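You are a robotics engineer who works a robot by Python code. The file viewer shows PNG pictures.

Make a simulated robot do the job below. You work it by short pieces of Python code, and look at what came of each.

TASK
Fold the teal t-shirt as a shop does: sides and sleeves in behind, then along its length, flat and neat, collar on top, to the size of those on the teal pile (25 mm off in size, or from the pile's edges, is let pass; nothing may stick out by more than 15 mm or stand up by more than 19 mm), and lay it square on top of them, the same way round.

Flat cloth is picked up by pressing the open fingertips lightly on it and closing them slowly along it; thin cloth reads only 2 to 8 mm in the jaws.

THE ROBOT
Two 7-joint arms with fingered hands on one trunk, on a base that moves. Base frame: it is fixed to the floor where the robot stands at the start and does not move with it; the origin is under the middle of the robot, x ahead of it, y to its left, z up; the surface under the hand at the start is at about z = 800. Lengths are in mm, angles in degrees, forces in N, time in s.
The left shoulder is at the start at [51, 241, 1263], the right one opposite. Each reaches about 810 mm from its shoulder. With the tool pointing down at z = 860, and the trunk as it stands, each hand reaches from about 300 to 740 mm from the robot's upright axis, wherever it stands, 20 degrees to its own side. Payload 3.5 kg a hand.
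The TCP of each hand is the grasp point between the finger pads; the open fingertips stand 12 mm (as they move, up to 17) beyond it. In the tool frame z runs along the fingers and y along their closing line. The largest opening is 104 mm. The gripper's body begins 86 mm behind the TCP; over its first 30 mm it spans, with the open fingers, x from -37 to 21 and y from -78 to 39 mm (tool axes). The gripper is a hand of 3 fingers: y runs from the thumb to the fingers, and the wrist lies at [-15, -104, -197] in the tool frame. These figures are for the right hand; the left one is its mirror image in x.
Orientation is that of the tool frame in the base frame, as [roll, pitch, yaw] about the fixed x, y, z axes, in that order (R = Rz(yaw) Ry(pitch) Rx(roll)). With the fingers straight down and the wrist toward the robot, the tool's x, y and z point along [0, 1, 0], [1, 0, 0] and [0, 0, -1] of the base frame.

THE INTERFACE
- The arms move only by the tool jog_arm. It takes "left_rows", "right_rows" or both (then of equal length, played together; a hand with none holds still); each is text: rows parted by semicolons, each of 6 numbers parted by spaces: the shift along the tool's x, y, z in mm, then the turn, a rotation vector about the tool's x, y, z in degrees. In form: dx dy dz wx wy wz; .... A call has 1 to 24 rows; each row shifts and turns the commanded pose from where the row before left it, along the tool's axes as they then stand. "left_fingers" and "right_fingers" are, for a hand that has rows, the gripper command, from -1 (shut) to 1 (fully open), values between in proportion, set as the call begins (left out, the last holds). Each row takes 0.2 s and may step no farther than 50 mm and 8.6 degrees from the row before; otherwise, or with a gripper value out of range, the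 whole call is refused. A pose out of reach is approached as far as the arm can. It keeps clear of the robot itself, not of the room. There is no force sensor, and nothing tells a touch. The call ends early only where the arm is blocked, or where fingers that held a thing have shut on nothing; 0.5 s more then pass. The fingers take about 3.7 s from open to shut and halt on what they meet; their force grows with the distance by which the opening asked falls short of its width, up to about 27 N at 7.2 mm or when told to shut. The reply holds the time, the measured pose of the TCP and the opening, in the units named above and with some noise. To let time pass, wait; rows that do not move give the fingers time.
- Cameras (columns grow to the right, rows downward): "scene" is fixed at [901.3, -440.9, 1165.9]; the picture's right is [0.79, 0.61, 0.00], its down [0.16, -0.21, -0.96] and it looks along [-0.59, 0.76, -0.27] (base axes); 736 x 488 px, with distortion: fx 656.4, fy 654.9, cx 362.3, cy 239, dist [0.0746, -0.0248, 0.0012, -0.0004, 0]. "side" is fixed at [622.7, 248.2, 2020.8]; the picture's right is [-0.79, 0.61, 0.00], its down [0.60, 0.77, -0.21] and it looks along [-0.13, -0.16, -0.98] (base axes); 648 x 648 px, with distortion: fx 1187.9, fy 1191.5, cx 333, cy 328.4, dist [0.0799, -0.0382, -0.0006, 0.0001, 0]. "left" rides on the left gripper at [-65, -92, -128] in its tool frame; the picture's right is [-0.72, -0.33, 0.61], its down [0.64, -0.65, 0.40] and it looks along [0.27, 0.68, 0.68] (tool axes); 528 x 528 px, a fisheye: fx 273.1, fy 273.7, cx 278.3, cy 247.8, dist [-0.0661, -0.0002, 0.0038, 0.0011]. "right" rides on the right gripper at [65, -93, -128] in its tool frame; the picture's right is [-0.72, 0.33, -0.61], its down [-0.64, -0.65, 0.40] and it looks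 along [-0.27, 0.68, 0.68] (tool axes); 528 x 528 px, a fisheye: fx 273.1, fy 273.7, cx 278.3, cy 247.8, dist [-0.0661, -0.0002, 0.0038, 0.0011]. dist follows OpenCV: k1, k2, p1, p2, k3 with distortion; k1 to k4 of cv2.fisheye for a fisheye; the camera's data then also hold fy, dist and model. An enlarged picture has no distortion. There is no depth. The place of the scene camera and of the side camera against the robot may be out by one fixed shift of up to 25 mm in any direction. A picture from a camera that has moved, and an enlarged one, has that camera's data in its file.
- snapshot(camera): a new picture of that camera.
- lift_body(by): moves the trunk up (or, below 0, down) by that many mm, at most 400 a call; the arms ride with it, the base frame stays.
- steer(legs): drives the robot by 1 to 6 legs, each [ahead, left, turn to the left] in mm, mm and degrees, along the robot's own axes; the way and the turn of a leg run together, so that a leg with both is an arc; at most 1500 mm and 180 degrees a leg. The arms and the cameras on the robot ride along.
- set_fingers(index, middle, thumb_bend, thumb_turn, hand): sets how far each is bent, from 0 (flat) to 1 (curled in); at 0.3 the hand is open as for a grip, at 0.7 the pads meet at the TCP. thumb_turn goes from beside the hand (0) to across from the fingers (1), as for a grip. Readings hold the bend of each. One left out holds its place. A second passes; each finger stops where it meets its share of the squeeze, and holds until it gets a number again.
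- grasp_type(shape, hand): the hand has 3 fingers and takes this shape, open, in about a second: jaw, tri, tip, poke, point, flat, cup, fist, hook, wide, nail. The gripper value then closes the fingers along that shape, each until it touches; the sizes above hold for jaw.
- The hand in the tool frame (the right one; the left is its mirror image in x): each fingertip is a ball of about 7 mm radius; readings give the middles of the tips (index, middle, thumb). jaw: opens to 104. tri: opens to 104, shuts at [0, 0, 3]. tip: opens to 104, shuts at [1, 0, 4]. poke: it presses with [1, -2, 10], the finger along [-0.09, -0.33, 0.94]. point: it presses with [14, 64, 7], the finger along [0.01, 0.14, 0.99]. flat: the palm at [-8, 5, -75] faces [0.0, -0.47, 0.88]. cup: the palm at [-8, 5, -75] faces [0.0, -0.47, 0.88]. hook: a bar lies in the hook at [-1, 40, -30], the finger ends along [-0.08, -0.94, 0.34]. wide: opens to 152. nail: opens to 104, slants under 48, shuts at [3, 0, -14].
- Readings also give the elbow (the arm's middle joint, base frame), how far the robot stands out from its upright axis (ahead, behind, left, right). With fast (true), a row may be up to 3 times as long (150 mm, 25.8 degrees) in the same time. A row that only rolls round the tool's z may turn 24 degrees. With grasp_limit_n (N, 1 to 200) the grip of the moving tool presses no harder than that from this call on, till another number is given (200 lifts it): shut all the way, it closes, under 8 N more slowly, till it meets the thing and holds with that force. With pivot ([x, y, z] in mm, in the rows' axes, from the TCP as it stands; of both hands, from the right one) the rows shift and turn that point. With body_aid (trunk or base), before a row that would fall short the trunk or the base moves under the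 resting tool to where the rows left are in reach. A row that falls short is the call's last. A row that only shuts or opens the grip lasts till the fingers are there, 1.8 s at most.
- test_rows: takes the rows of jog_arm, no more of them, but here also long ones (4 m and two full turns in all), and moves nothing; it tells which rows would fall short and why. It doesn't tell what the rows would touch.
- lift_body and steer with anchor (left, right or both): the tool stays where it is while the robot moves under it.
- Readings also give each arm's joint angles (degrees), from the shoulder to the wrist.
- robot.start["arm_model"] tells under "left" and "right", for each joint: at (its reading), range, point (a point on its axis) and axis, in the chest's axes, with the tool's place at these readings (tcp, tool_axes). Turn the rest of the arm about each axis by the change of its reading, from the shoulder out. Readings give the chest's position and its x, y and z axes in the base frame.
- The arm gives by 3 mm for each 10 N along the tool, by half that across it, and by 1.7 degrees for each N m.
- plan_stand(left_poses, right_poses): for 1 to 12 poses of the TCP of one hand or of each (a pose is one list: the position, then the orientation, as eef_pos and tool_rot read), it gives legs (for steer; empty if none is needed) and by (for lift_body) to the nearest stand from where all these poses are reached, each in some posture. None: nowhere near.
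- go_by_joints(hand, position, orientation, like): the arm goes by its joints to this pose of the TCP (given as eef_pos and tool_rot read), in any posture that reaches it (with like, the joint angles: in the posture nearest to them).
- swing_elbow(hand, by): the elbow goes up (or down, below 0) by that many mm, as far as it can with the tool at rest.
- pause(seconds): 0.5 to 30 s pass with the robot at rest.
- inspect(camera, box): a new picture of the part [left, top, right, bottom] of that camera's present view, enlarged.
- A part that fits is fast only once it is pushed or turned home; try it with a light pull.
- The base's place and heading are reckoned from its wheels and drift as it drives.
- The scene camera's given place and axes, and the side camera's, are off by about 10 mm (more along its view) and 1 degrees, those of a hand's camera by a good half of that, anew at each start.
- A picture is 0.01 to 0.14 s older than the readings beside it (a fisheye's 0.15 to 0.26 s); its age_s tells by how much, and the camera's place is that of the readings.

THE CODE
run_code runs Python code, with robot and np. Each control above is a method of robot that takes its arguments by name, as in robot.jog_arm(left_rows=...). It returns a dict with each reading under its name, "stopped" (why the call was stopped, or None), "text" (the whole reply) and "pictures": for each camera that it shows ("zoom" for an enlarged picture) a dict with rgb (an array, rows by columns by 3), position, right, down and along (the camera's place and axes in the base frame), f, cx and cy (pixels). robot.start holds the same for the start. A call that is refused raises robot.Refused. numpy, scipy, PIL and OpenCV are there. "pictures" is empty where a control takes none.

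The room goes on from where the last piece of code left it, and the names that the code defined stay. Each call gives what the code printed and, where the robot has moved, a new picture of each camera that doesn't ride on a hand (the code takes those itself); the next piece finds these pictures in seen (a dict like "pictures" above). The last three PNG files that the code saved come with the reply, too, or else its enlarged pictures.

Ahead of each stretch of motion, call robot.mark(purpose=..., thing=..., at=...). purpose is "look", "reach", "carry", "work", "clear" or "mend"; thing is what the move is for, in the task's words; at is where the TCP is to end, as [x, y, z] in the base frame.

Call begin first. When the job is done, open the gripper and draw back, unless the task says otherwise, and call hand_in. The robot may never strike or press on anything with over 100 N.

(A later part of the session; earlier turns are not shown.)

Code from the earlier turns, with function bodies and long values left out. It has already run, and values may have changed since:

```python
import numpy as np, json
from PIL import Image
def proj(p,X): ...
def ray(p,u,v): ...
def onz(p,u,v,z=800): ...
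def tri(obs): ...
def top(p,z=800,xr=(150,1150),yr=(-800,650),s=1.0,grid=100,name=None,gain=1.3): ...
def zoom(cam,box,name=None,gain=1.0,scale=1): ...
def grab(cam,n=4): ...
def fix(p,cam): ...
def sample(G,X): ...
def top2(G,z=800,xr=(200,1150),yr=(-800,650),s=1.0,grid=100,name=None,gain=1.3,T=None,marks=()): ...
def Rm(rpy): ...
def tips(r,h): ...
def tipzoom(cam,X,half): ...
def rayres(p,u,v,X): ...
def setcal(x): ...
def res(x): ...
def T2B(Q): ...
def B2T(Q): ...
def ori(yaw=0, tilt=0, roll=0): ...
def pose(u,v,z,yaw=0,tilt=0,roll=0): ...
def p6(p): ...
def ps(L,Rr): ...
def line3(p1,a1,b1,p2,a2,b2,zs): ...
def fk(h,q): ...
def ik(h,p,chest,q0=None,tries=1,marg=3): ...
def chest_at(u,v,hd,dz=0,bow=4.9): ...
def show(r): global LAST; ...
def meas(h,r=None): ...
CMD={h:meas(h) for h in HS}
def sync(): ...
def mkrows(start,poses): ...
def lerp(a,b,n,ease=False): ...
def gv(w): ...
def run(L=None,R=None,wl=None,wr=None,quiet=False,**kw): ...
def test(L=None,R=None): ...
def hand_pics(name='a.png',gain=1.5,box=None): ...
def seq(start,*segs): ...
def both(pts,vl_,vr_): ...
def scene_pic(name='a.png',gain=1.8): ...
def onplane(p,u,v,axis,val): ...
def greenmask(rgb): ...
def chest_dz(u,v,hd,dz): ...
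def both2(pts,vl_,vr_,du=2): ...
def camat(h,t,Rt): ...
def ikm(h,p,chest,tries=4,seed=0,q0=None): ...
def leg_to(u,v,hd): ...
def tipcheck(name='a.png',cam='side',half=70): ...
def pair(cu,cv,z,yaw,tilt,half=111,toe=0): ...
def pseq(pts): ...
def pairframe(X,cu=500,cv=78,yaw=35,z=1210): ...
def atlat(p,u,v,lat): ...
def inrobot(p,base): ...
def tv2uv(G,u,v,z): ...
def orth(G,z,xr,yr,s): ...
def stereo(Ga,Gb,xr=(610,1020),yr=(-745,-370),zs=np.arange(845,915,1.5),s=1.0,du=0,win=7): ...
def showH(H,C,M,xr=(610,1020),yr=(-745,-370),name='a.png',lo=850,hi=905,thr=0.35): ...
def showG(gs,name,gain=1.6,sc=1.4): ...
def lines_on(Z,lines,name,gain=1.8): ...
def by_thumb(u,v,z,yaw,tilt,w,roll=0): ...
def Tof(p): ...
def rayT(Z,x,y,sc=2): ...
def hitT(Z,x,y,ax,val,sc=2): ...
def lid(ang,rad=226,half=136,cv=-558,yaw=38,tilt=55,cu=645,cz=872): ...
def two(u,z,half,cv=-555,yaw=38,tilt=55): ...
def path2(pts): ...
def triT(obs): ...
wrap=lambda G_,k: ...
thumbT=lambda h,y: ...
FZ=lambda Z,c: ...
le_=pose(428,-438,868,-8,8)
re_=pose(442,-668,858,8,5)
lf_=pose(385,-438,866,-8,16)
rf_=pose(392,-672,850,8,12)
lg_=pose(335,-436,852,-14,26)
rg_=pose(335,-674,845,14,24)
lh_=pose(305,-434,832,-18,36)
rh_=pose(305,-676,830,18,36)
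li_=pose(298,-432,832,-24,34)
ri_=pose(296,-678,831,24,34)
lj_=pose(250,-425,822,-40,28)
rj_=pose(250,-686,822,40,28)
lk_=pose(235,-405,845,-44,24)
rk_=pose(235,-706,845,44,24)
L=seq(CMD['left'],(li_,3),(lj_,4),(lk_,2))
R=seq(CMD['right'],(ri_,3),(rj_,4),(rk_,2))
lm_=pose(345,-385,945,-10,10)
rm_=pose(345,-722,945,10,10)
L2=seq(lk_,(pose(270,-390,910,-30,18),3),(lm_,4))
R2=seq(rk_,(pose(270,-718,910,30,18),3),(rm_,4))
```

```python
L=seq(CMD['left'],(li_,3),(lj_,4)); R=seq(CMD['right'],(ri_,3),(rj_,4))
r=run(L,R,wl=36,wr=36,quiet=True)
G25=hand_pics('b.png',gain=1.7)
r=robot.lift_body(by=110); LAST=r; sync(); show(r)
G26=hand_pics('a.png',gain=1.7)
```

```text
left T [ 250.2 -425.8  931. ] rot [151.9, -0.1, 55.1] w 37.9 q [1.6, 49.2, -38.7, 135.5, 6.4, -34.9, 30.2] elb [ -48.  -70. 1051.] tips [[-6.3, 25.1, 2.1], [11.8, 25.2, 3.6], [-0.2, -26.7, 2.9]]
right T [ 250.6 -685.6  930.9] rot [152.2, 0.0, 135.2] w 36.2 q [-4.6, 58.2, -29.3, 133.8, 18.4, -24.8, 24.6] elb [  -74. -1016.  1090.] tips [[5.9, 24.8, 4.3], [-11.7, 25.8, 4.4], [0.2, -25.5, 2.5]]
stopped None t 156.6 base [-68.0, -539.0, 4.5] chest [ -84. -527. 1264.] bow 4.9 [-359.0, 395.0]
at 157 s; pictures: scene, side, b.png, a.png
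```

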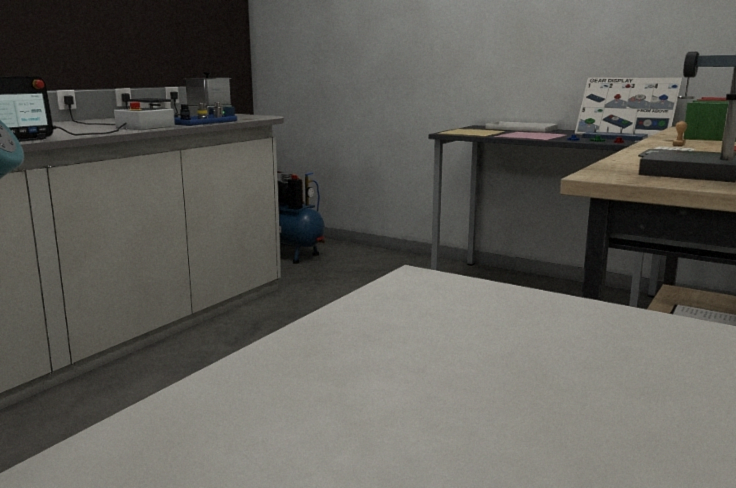

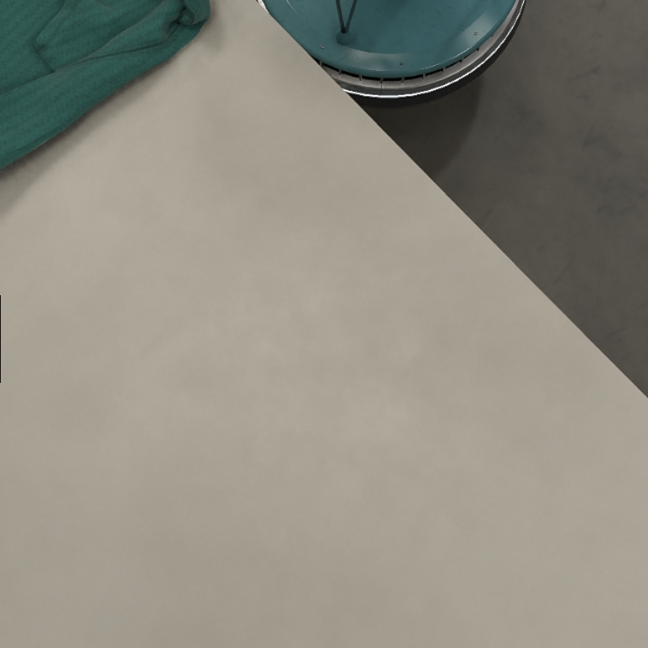

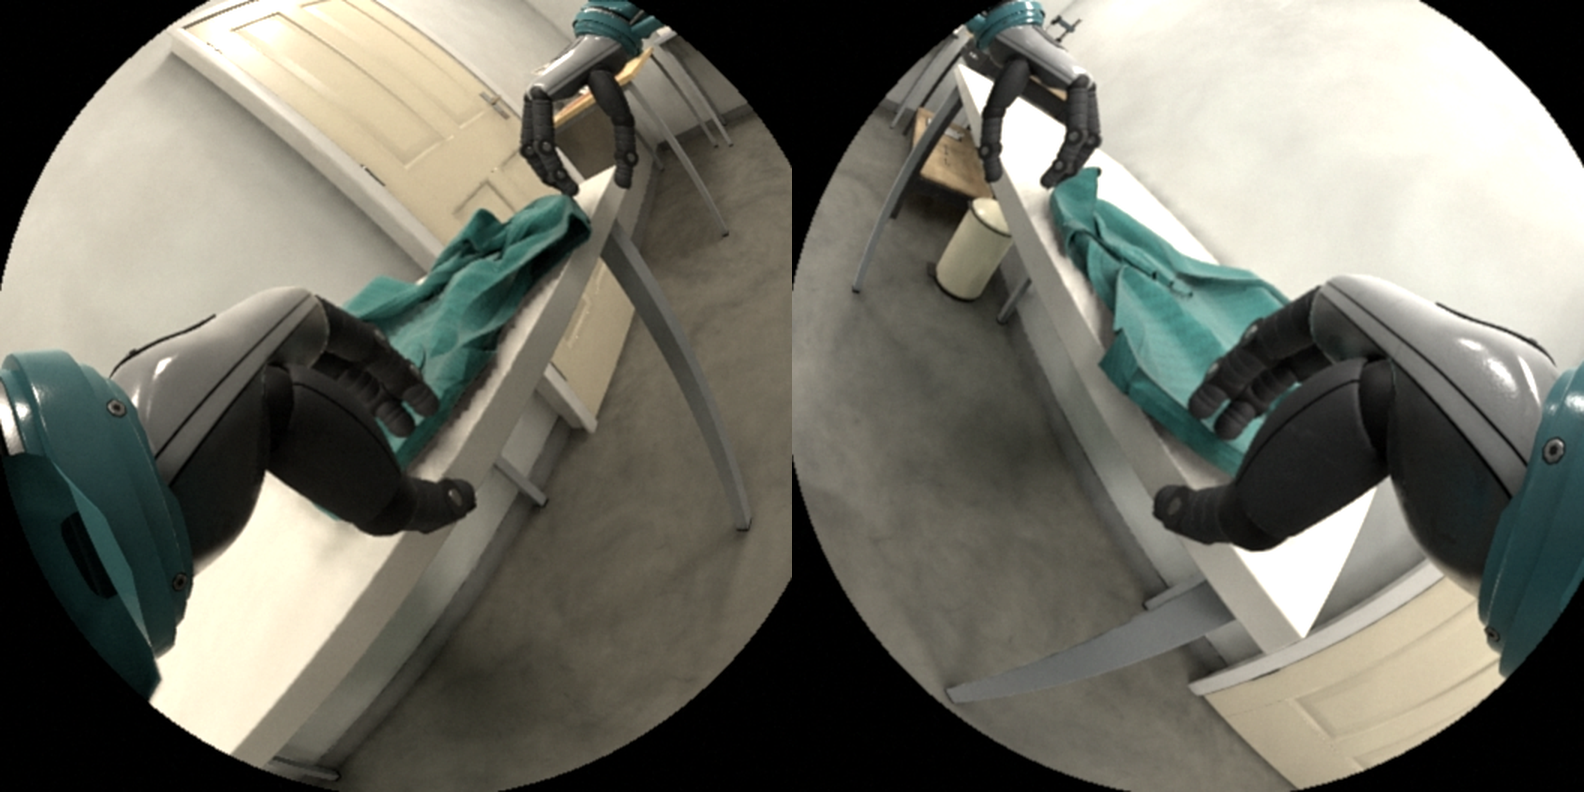

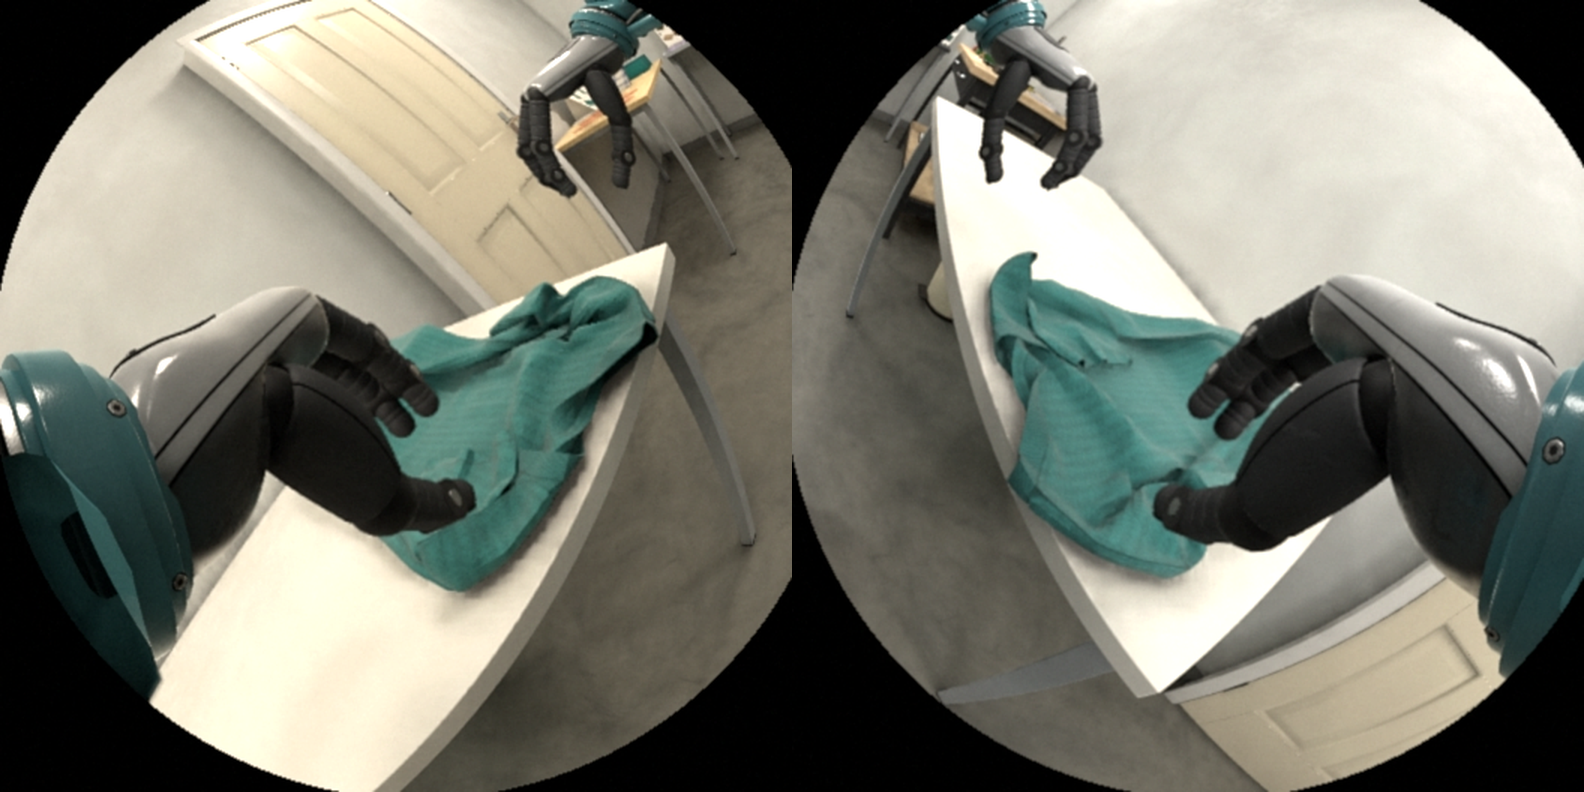

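```python
robot.mark(purpose='mend',thing='teal t-shirt: sleeves',at=[float(x) for x in T2B(np.array([375,-400,940.]))])
lm_=pose(372,-395,942,-8,0); rm_=pose(372,-712,942,8,0)
L=seq(CMD['left'],(lm_,7,1)); R=seq(CMD['right'],(rm_,7,1))
print(test(L,R))
r=run(L,R,wl=46,wr=46)
def overview(z=815,xr=(240,700),yr=(-790,-330),s=1.6,far=True,n=3):
    G_={k:grab(k,n) for k in ['left','right']}
    showG([G_],'b.png',gain=1.6,sc=1.5)
    Image.fromarray(np.hstack([np.array(top2(G_[k],z=z,xr=xr,yr=yr,s=s,grid=50,T=T2B,name=None,gain=1.8)) for k in ['left','right']])).save('a.png')
    if far: Image.fromarray(np.hstack([np.array(top2(G_[k],z=858,xr=(560,1040),yr=yr,s=s,grid=50,T=T2B,name=None,gain=1.8)) for k in ['left','right']])).save('c.png')
    return G_
G27=overview()
```

```text
every row is in reach
left fingertips at the last pose, as now bent (base frame): [[430.0, -367.0, 939.0], [431.0, -350.0, 938.0], [378.0, -358.0, 939.0]]
right fingertips at the last pose, as now bent (base frame): [[457.0, -664.0, 939.0], [461.0, -681.0, 939.0], [409.0, -682.0, 940.0]]
None
left T [ 371.  -394.9  942.3] rot [-179.6, -0.1, 87.0] w 45.6 q [34.2, 25.0, -38.3, 114.4, 17.9, -89.6, 37.4] elb [  97. -177. 1029.] tips [[-5.5, 30.4, 3.5], [10.5, 29.9, 3.7], [0.4, -30.8, 2.7]]
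right T [ 371.  -712.2  943.1] rot [-179.7, -0.1, 103.1] w 45.1 q [33.2, 32.5, -35.2, 115.1, 24.6, -85.0, 34.9] elb [  77. -918. 1042.] tips [[6.3, 30.6, 4.3], [-10.4, 29.7, 3.8], [-0.5, -30.0, 3.4]]
stopped None t 158.5 base [-68.1, -539.0, 4.5] chest [ -84. -527. 1264.] bow 4.9 [-359.0, 395.0]
at 159 s; pictures: scene, side, b.png, a.png, c.png
```

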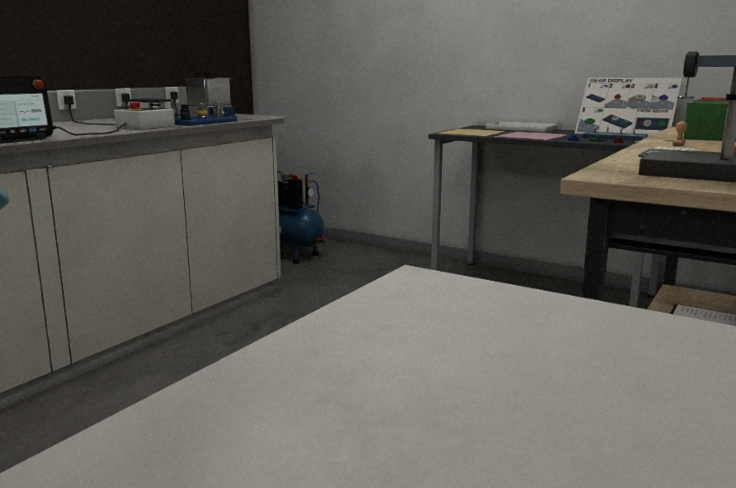

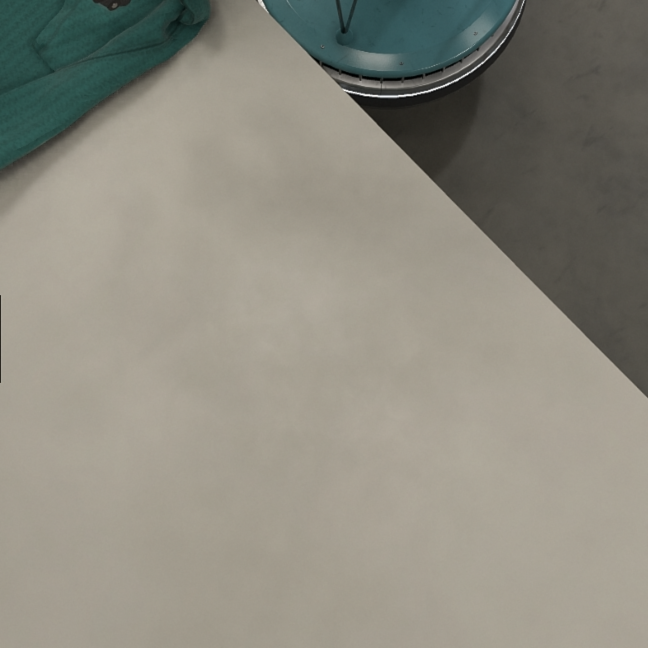

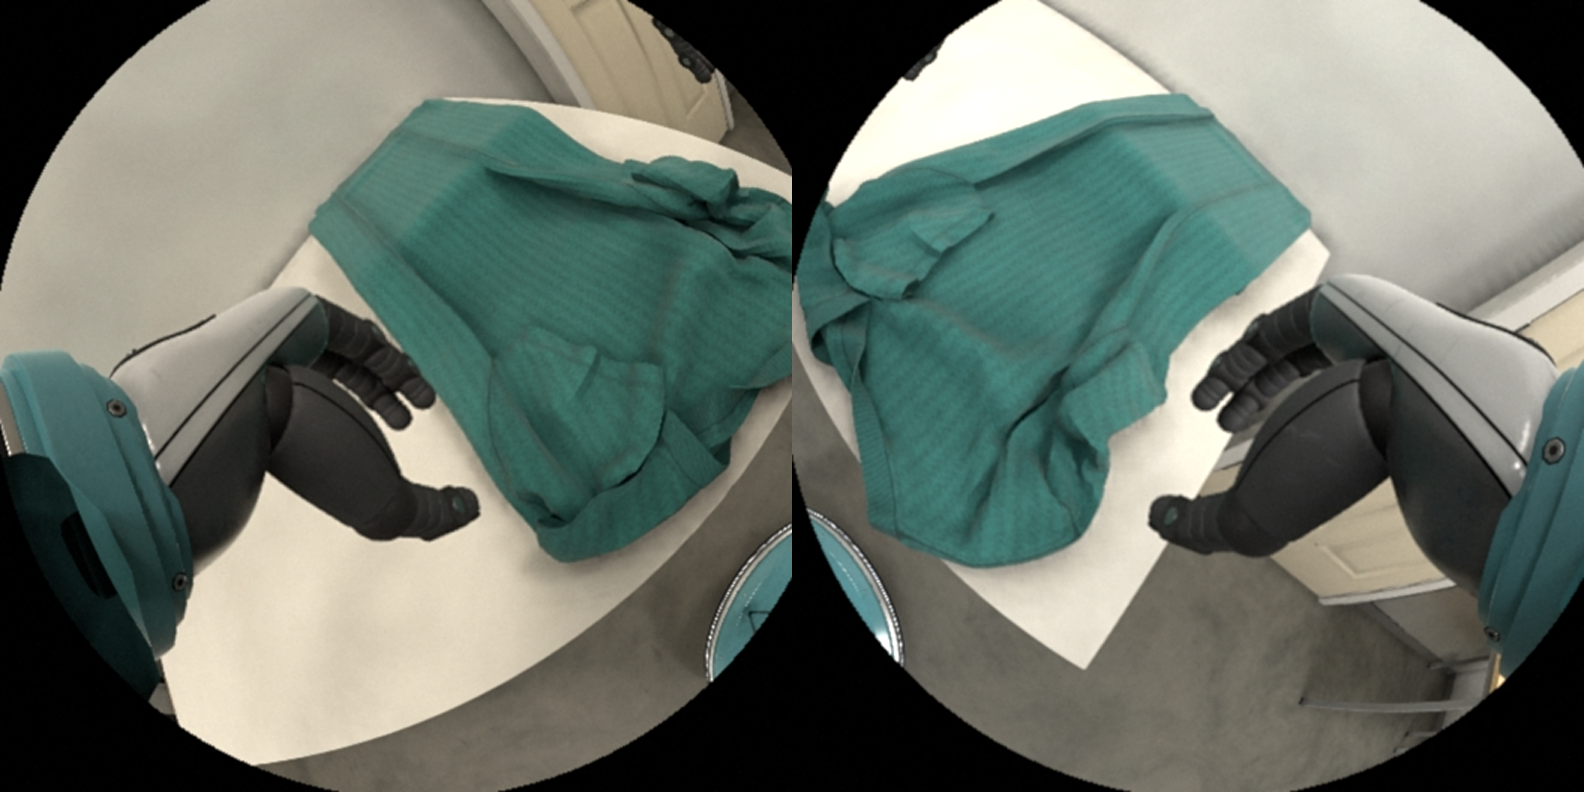

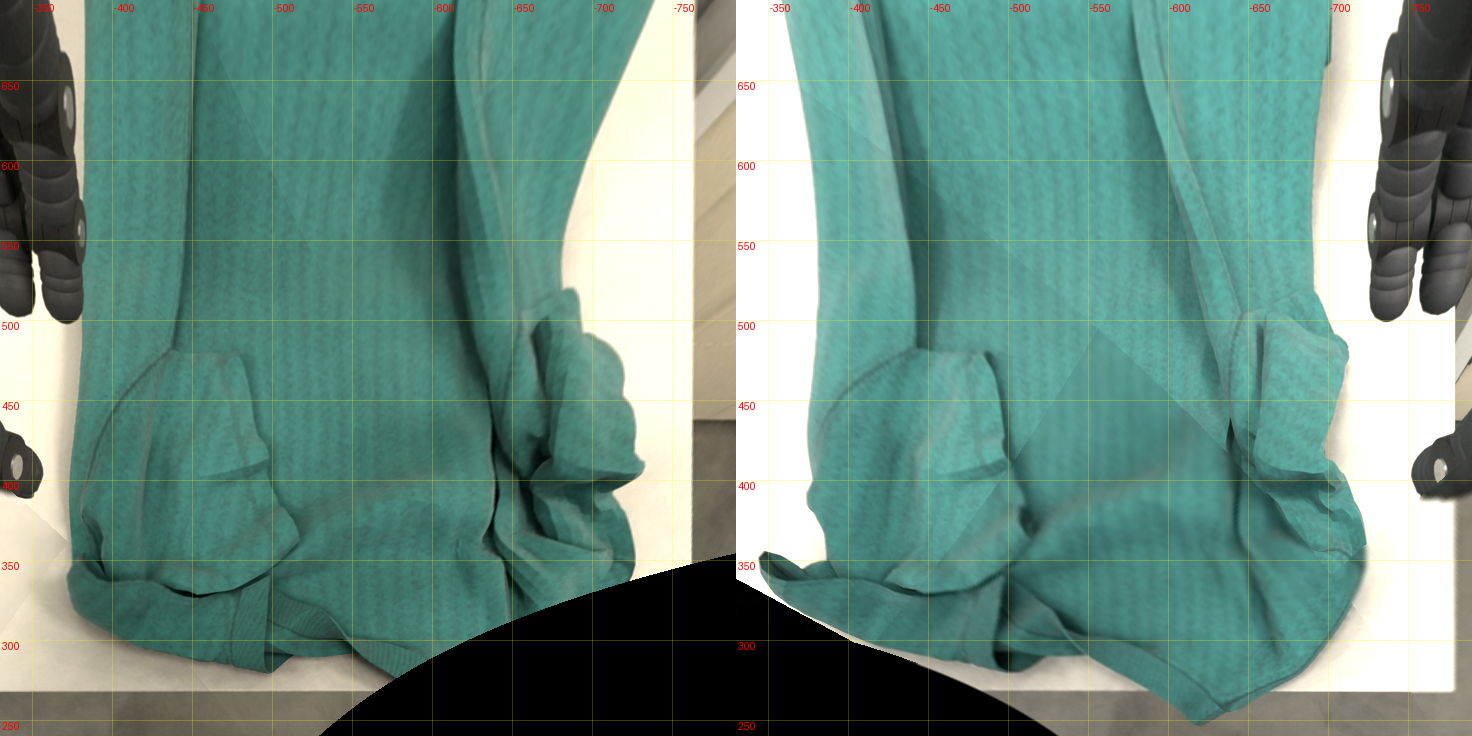

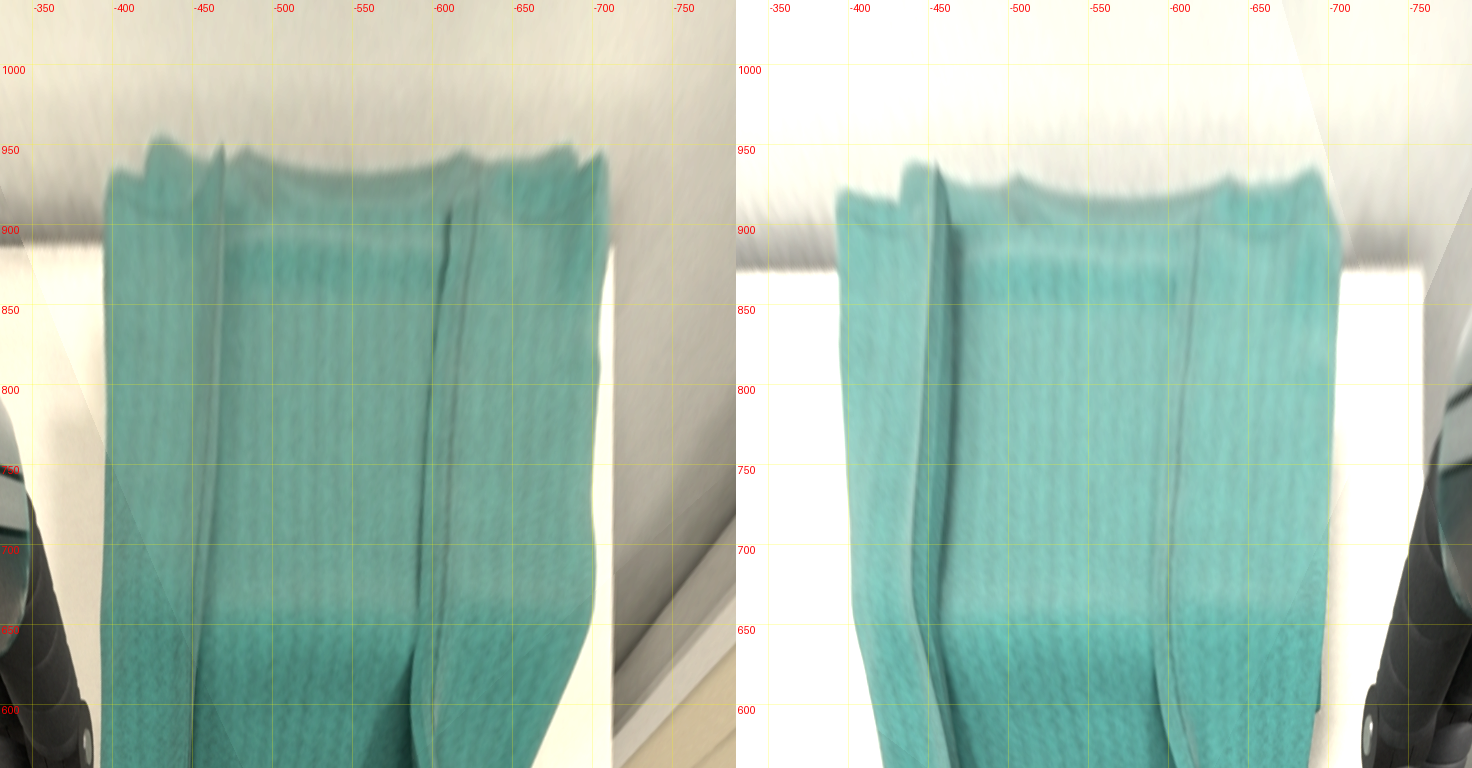

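```python
robot.mark(purpose='mend',thing='teal t-shirt: flaps at the hem',at=[float(x) for x in T2B(np.array([845,-440,870.]))])
la_=pose(535,-415,1060,-8,4); ra_=pose(535,-690,1060,8,4)
L=seq(CMD['left'],(la_,6,1)); R=seq(CMD['right'],(ra_,6,1))
print(test(L,R))
r=run(L,R,wl=52,wr=52,quiet=True)
r=robot.lift_body(by=-110); LAST=r; sync(); show(r)
```

```text
every row is in reach
left fingertips at the last pose, as now bent (base frame): [[600.0, -372.0, 1059.0], [601.0, -355.0, 1058.0], [539.0, -363.0, 1055.0]]
right fingertips at the last pose, as now bent (base frame): [[622.0, -627.0, 1059.0], [626.0, -644.0, 1059.0], [565.0, -647.0, 1056.0]]
None
left T [ 534.8 -414.9  951. ] rot [176.1, 0.2, 87.3] w 50.6 q [61.4, 7.2, -26.4, 86.7, 15.6, -91.2, 20.6] elb [ 221. -265.  984.] tips [[-5.9, 32.5, 3.4], [11.2, 33.1, 3.6], [-0.2, -32.8, 2.9]]
right T [ 534.  -690.6  952.7] rot [175.8, -0.2, 103.1] w 50.6 q [61.6, 13.6, -26.0, 87.8, 22.2, -89.4, 18.3] elb [ 211. -829.  988.] tips [[6.3, 33.3, 4.1], [-10.7, 33.7, 4.8], [-1.4, -33.8, 3.7]]
stopped None t 162.2 base [-66.1, -531.4, 4.6] chest [ -53. -527. 1155.] bow 9.9 [-249.0, 505.0]
at 162 s; pictures: scene, side
```

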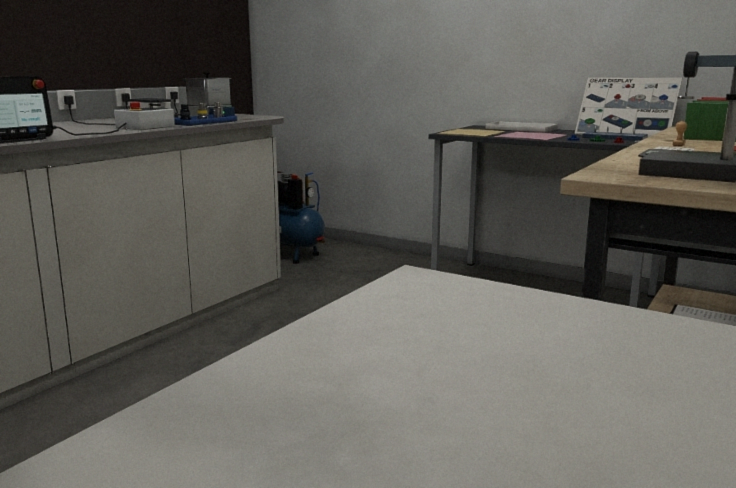

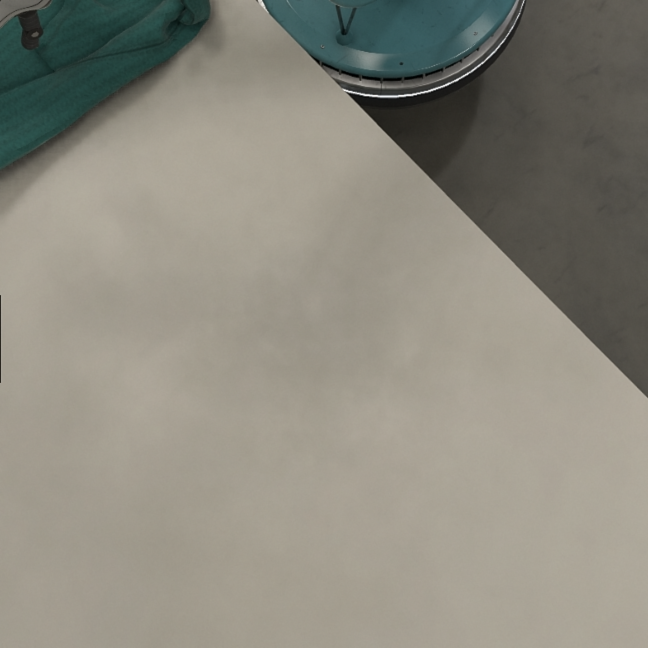

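```python
r=robot.steer(legs=[[232,0,0]]); LAST=r; sync(); show(r)
G28={k:grab(k,3) for k in ['left','right']}
showG([G28],'b.png',gain=1.6,sc=1.5)
Image.fromarray(np.hstack([np.array(top2(G28[k],z=858,xr=(640,1040),yr=(-760,-350),s=1.9,grid=50,T=T2B,name=None,gain=1.8)) for k in ['left','right']])).save('a.png')
```

```text
left T [ 764.7 -416.7  949.1] rot [176.2, 0.2, 87.3] w 50.6 q [61.3, 7.3, -26.4, 86.7, 15.6, -91.1, 20.5] elb [ 450. -267.  983.] tips [[-5.9, 32.5, 3.4], [11.2, 33.1, 3.6], [-0.2, -32.8, 2.9]]
right T [ 763.9 -692.9  951. ] rot [176.0, -0.2, 103.1] w 50.6 q [61.5, 13.6, -26.1, 87.8, 22.2, -89.4, 18.3] elb [ 441. -831.  987.] tips [[6.3, 33.3, 4.1], [-10.7, 33.7, 4.8], [-1.4, -33.8, 3.7]]
stopped None t 164.2 base [161.2, -516.0, 4.6] chest [ 177. -529. 1154.] bow 9.9 [-248.0, 506.0]
at 164 s; pictures: scene, side, b.png, a.png
```

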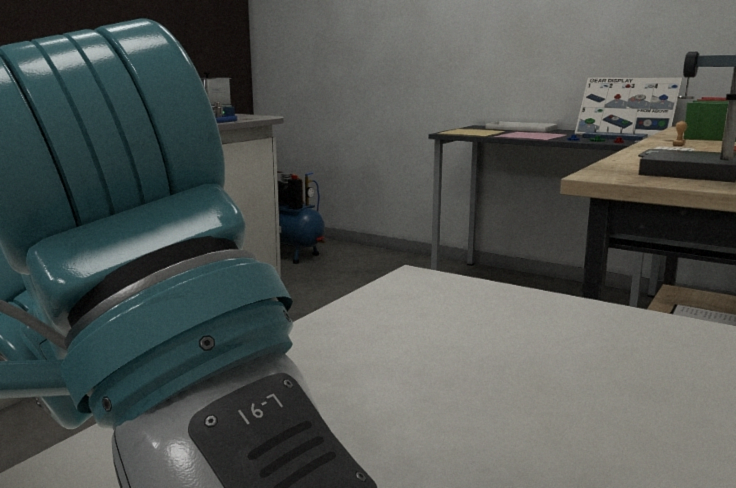

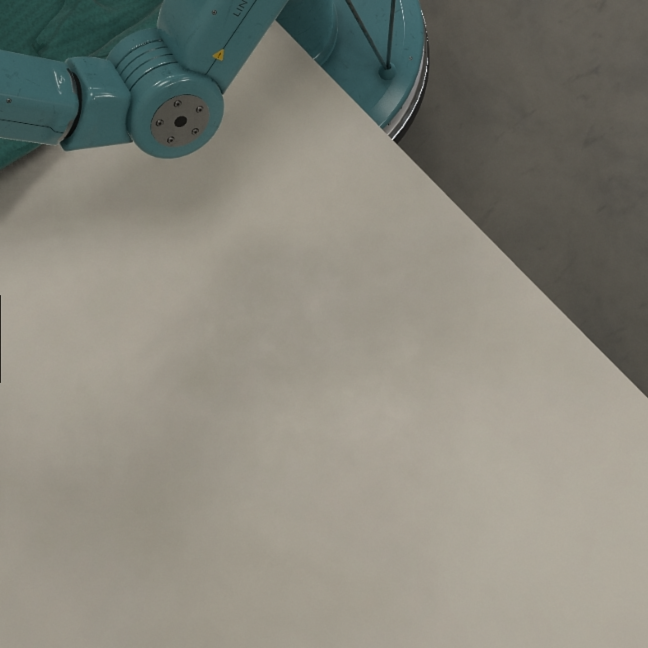

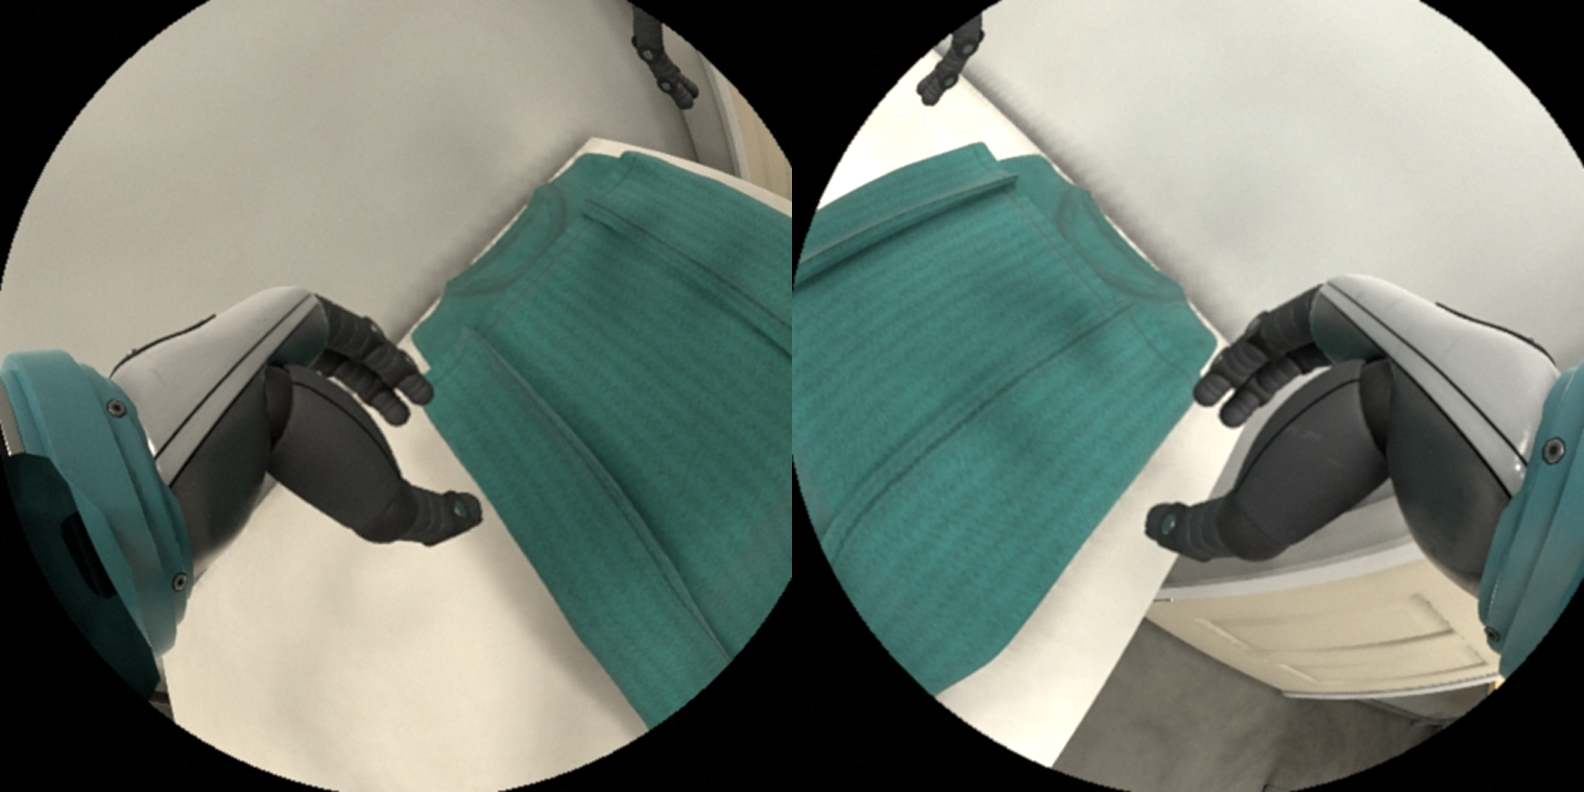

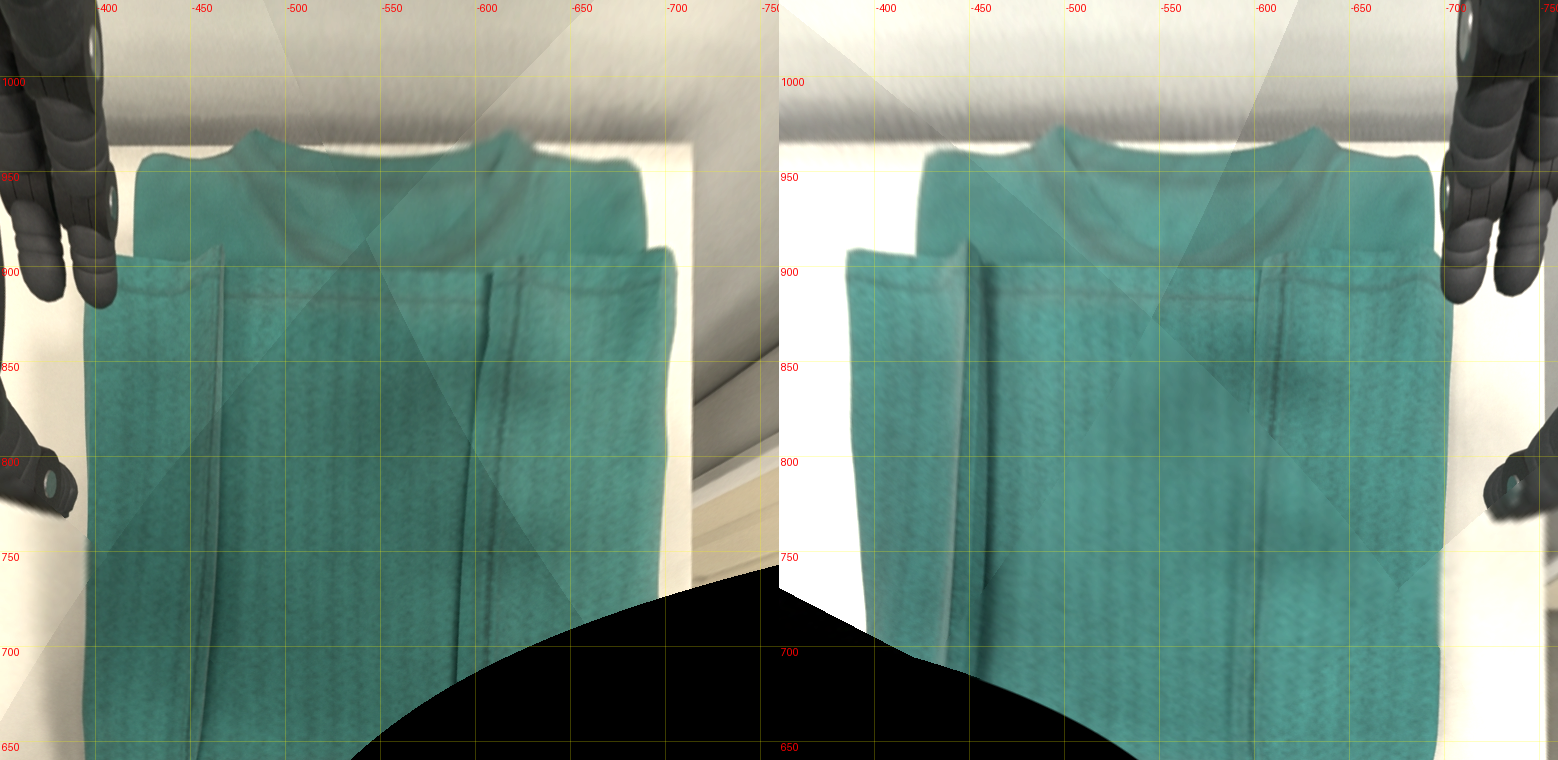

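```python
best=None
for du in (-4,-2,0,2):
    H,C,M=stereo(G28['left'],G28['right'],xr=(740,1000),yr=(-730,-370),zs=np.arange(836,890,1.0),du=du)
    s_=float(np.nanmean(C[M>0])) if M is not None else 0
    print(du,round(s_,3))
    if best is None or s_>best[0]: best=(s_,H,C,M)
showH(*best[1:],xr=(740,1000),yr=(-730,-370),name='a.png',lo=840,hi=885)
la_=pose(860,-440,868,-22,1); ra_=pose(860,-652,865,22,1)
lb_=pose(914,-498,884,-24,42); rb_=pose(914,-626,884,24,42)
L=seq(CMD['left'],(la_,6),(lb_,7)); R=seq(CMD['right'],(ra_,6),(rb_,7))
print(test(L,R))
```

```text
-4 0.524
-2 0.541
0 0.669
2 0.732
every row is in reach
left fingertips at the last pose, as now bent (base frame): [[978.0, -428.0, 904.0], [984.0, -412.0, 904.0], [933.0, -406.0, 860.0]]
right fingertips at the last pose, as now bent (base frame): [[987.0, -523.0, 903.0], [995.0, -538.0, 903.0], [946.0, -554.0, 859.0]]
None
at 164 s; pictures: scene, side, a.png
```

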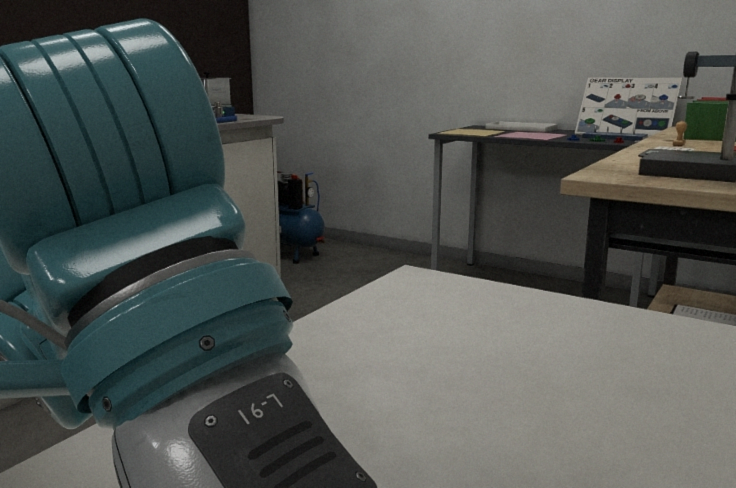

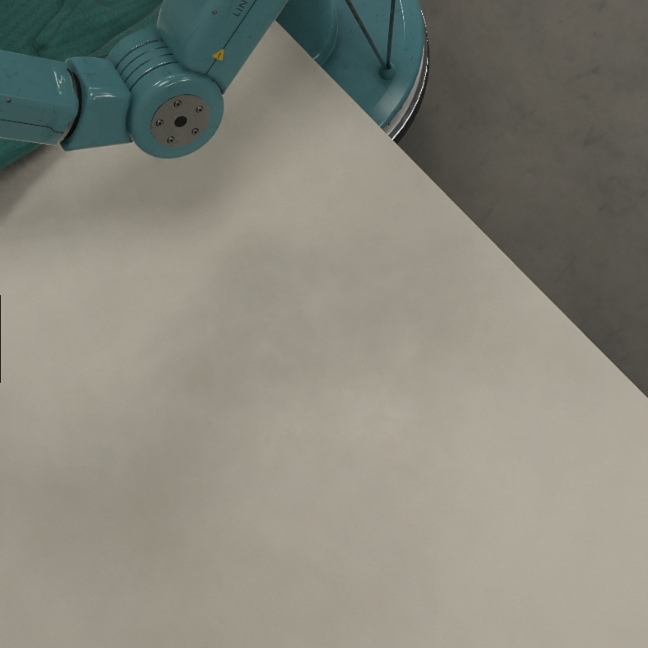

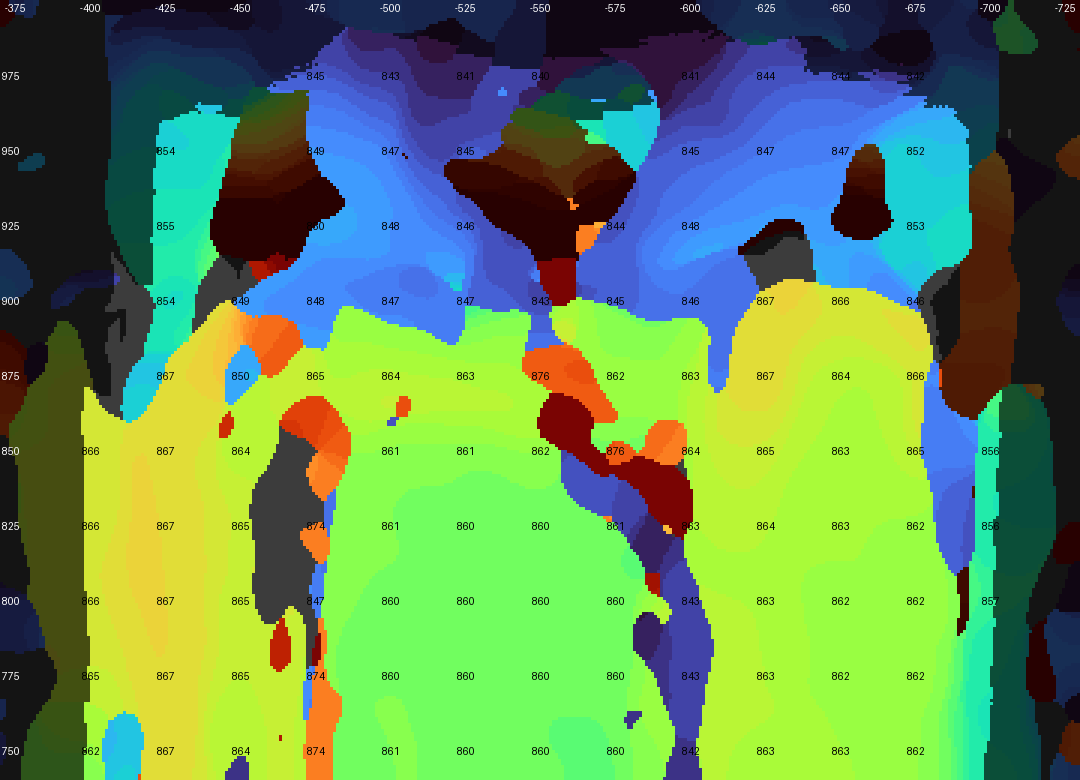

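```python
la_=pose(842,-432,890,-20,1); ra_=pose(842,-668,890,20,1)
lb_=pose(842,-432,872.5,-20,1); rb_=pose(842,-668,871,20,1)
lc_=pose(842,-454,872.5,-20,1); rc_=pose(842,-652,871,20,1)
L=seq(CMD['left'],(la_,4),(lb_,3,1),(lc_,3)); R=seq(CMD['right'],(ra_,4),(rb_,3,1),(rc_,3))
print(test(L,R))
r=run(L,R,wl=56,wr=56)
def hemlook(z=862,xr=(720,1020),yr=(-750,-360),n=3):
    G_={k:grab(k,n) for k in ['left','right']}
    showG([G_],'b.png',gain=1.6,sc=1.5)
    Image.fromarray(np.hstack([np.array(top2(G_[k],z=z,xr=xr,yr=yr,s=2.0,grid=50,T=T2B,name=None,gain=1.8)) for k in ['left','right']])).save('a.png')
    return G_
G29=hemlook()
```

```text
every row is in reach
left fingertips at the last pose, as now bent (base frame): [[909.0, -391.0, 871.0], [913.0, -374.0, 870.0], [847.0, -368.0, 870.0]]
right fingertips at the last pose, as now bent (base frame): [[924.0, -554.0, 868.0], [931.0, -570.0, 868.0], [866.0, -589.0, 868.0]]
None
left T [ 842.  -454.4  873.6] rot [178.9, 0.0, 75.2] w 56.9 q [74.4, -1.3, -30.6, 40.6, 26.3, -62.4, 1.6] elb [ 482. -314. 1043.] tips [[-5.8, 35.0, 2.3], [11.1, 36.1, 4.4], [1.2, -37.2, 3.4]]
right T [ 842.5 -653.1  874.2] rot [178.9, 0.2, 115.2] w 56.4 q [74.6, 3.1, -32.0, 41.7, 31.9, -62.5, -2.6] elb [ 477. -775. 1043.] tips [[5.6, 33.7, 4.5], [-11.6, 35.2, 4.1], [-2.1, -37.0, 2.2]]
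stopped None t 166.7 base [160.2, -513.3, 4.6] chest [ 176. -529. 1154.] bow 9.9 [-248.0, 506.0]
at 167 s; pictures: scene, side, b.png, a.png
```

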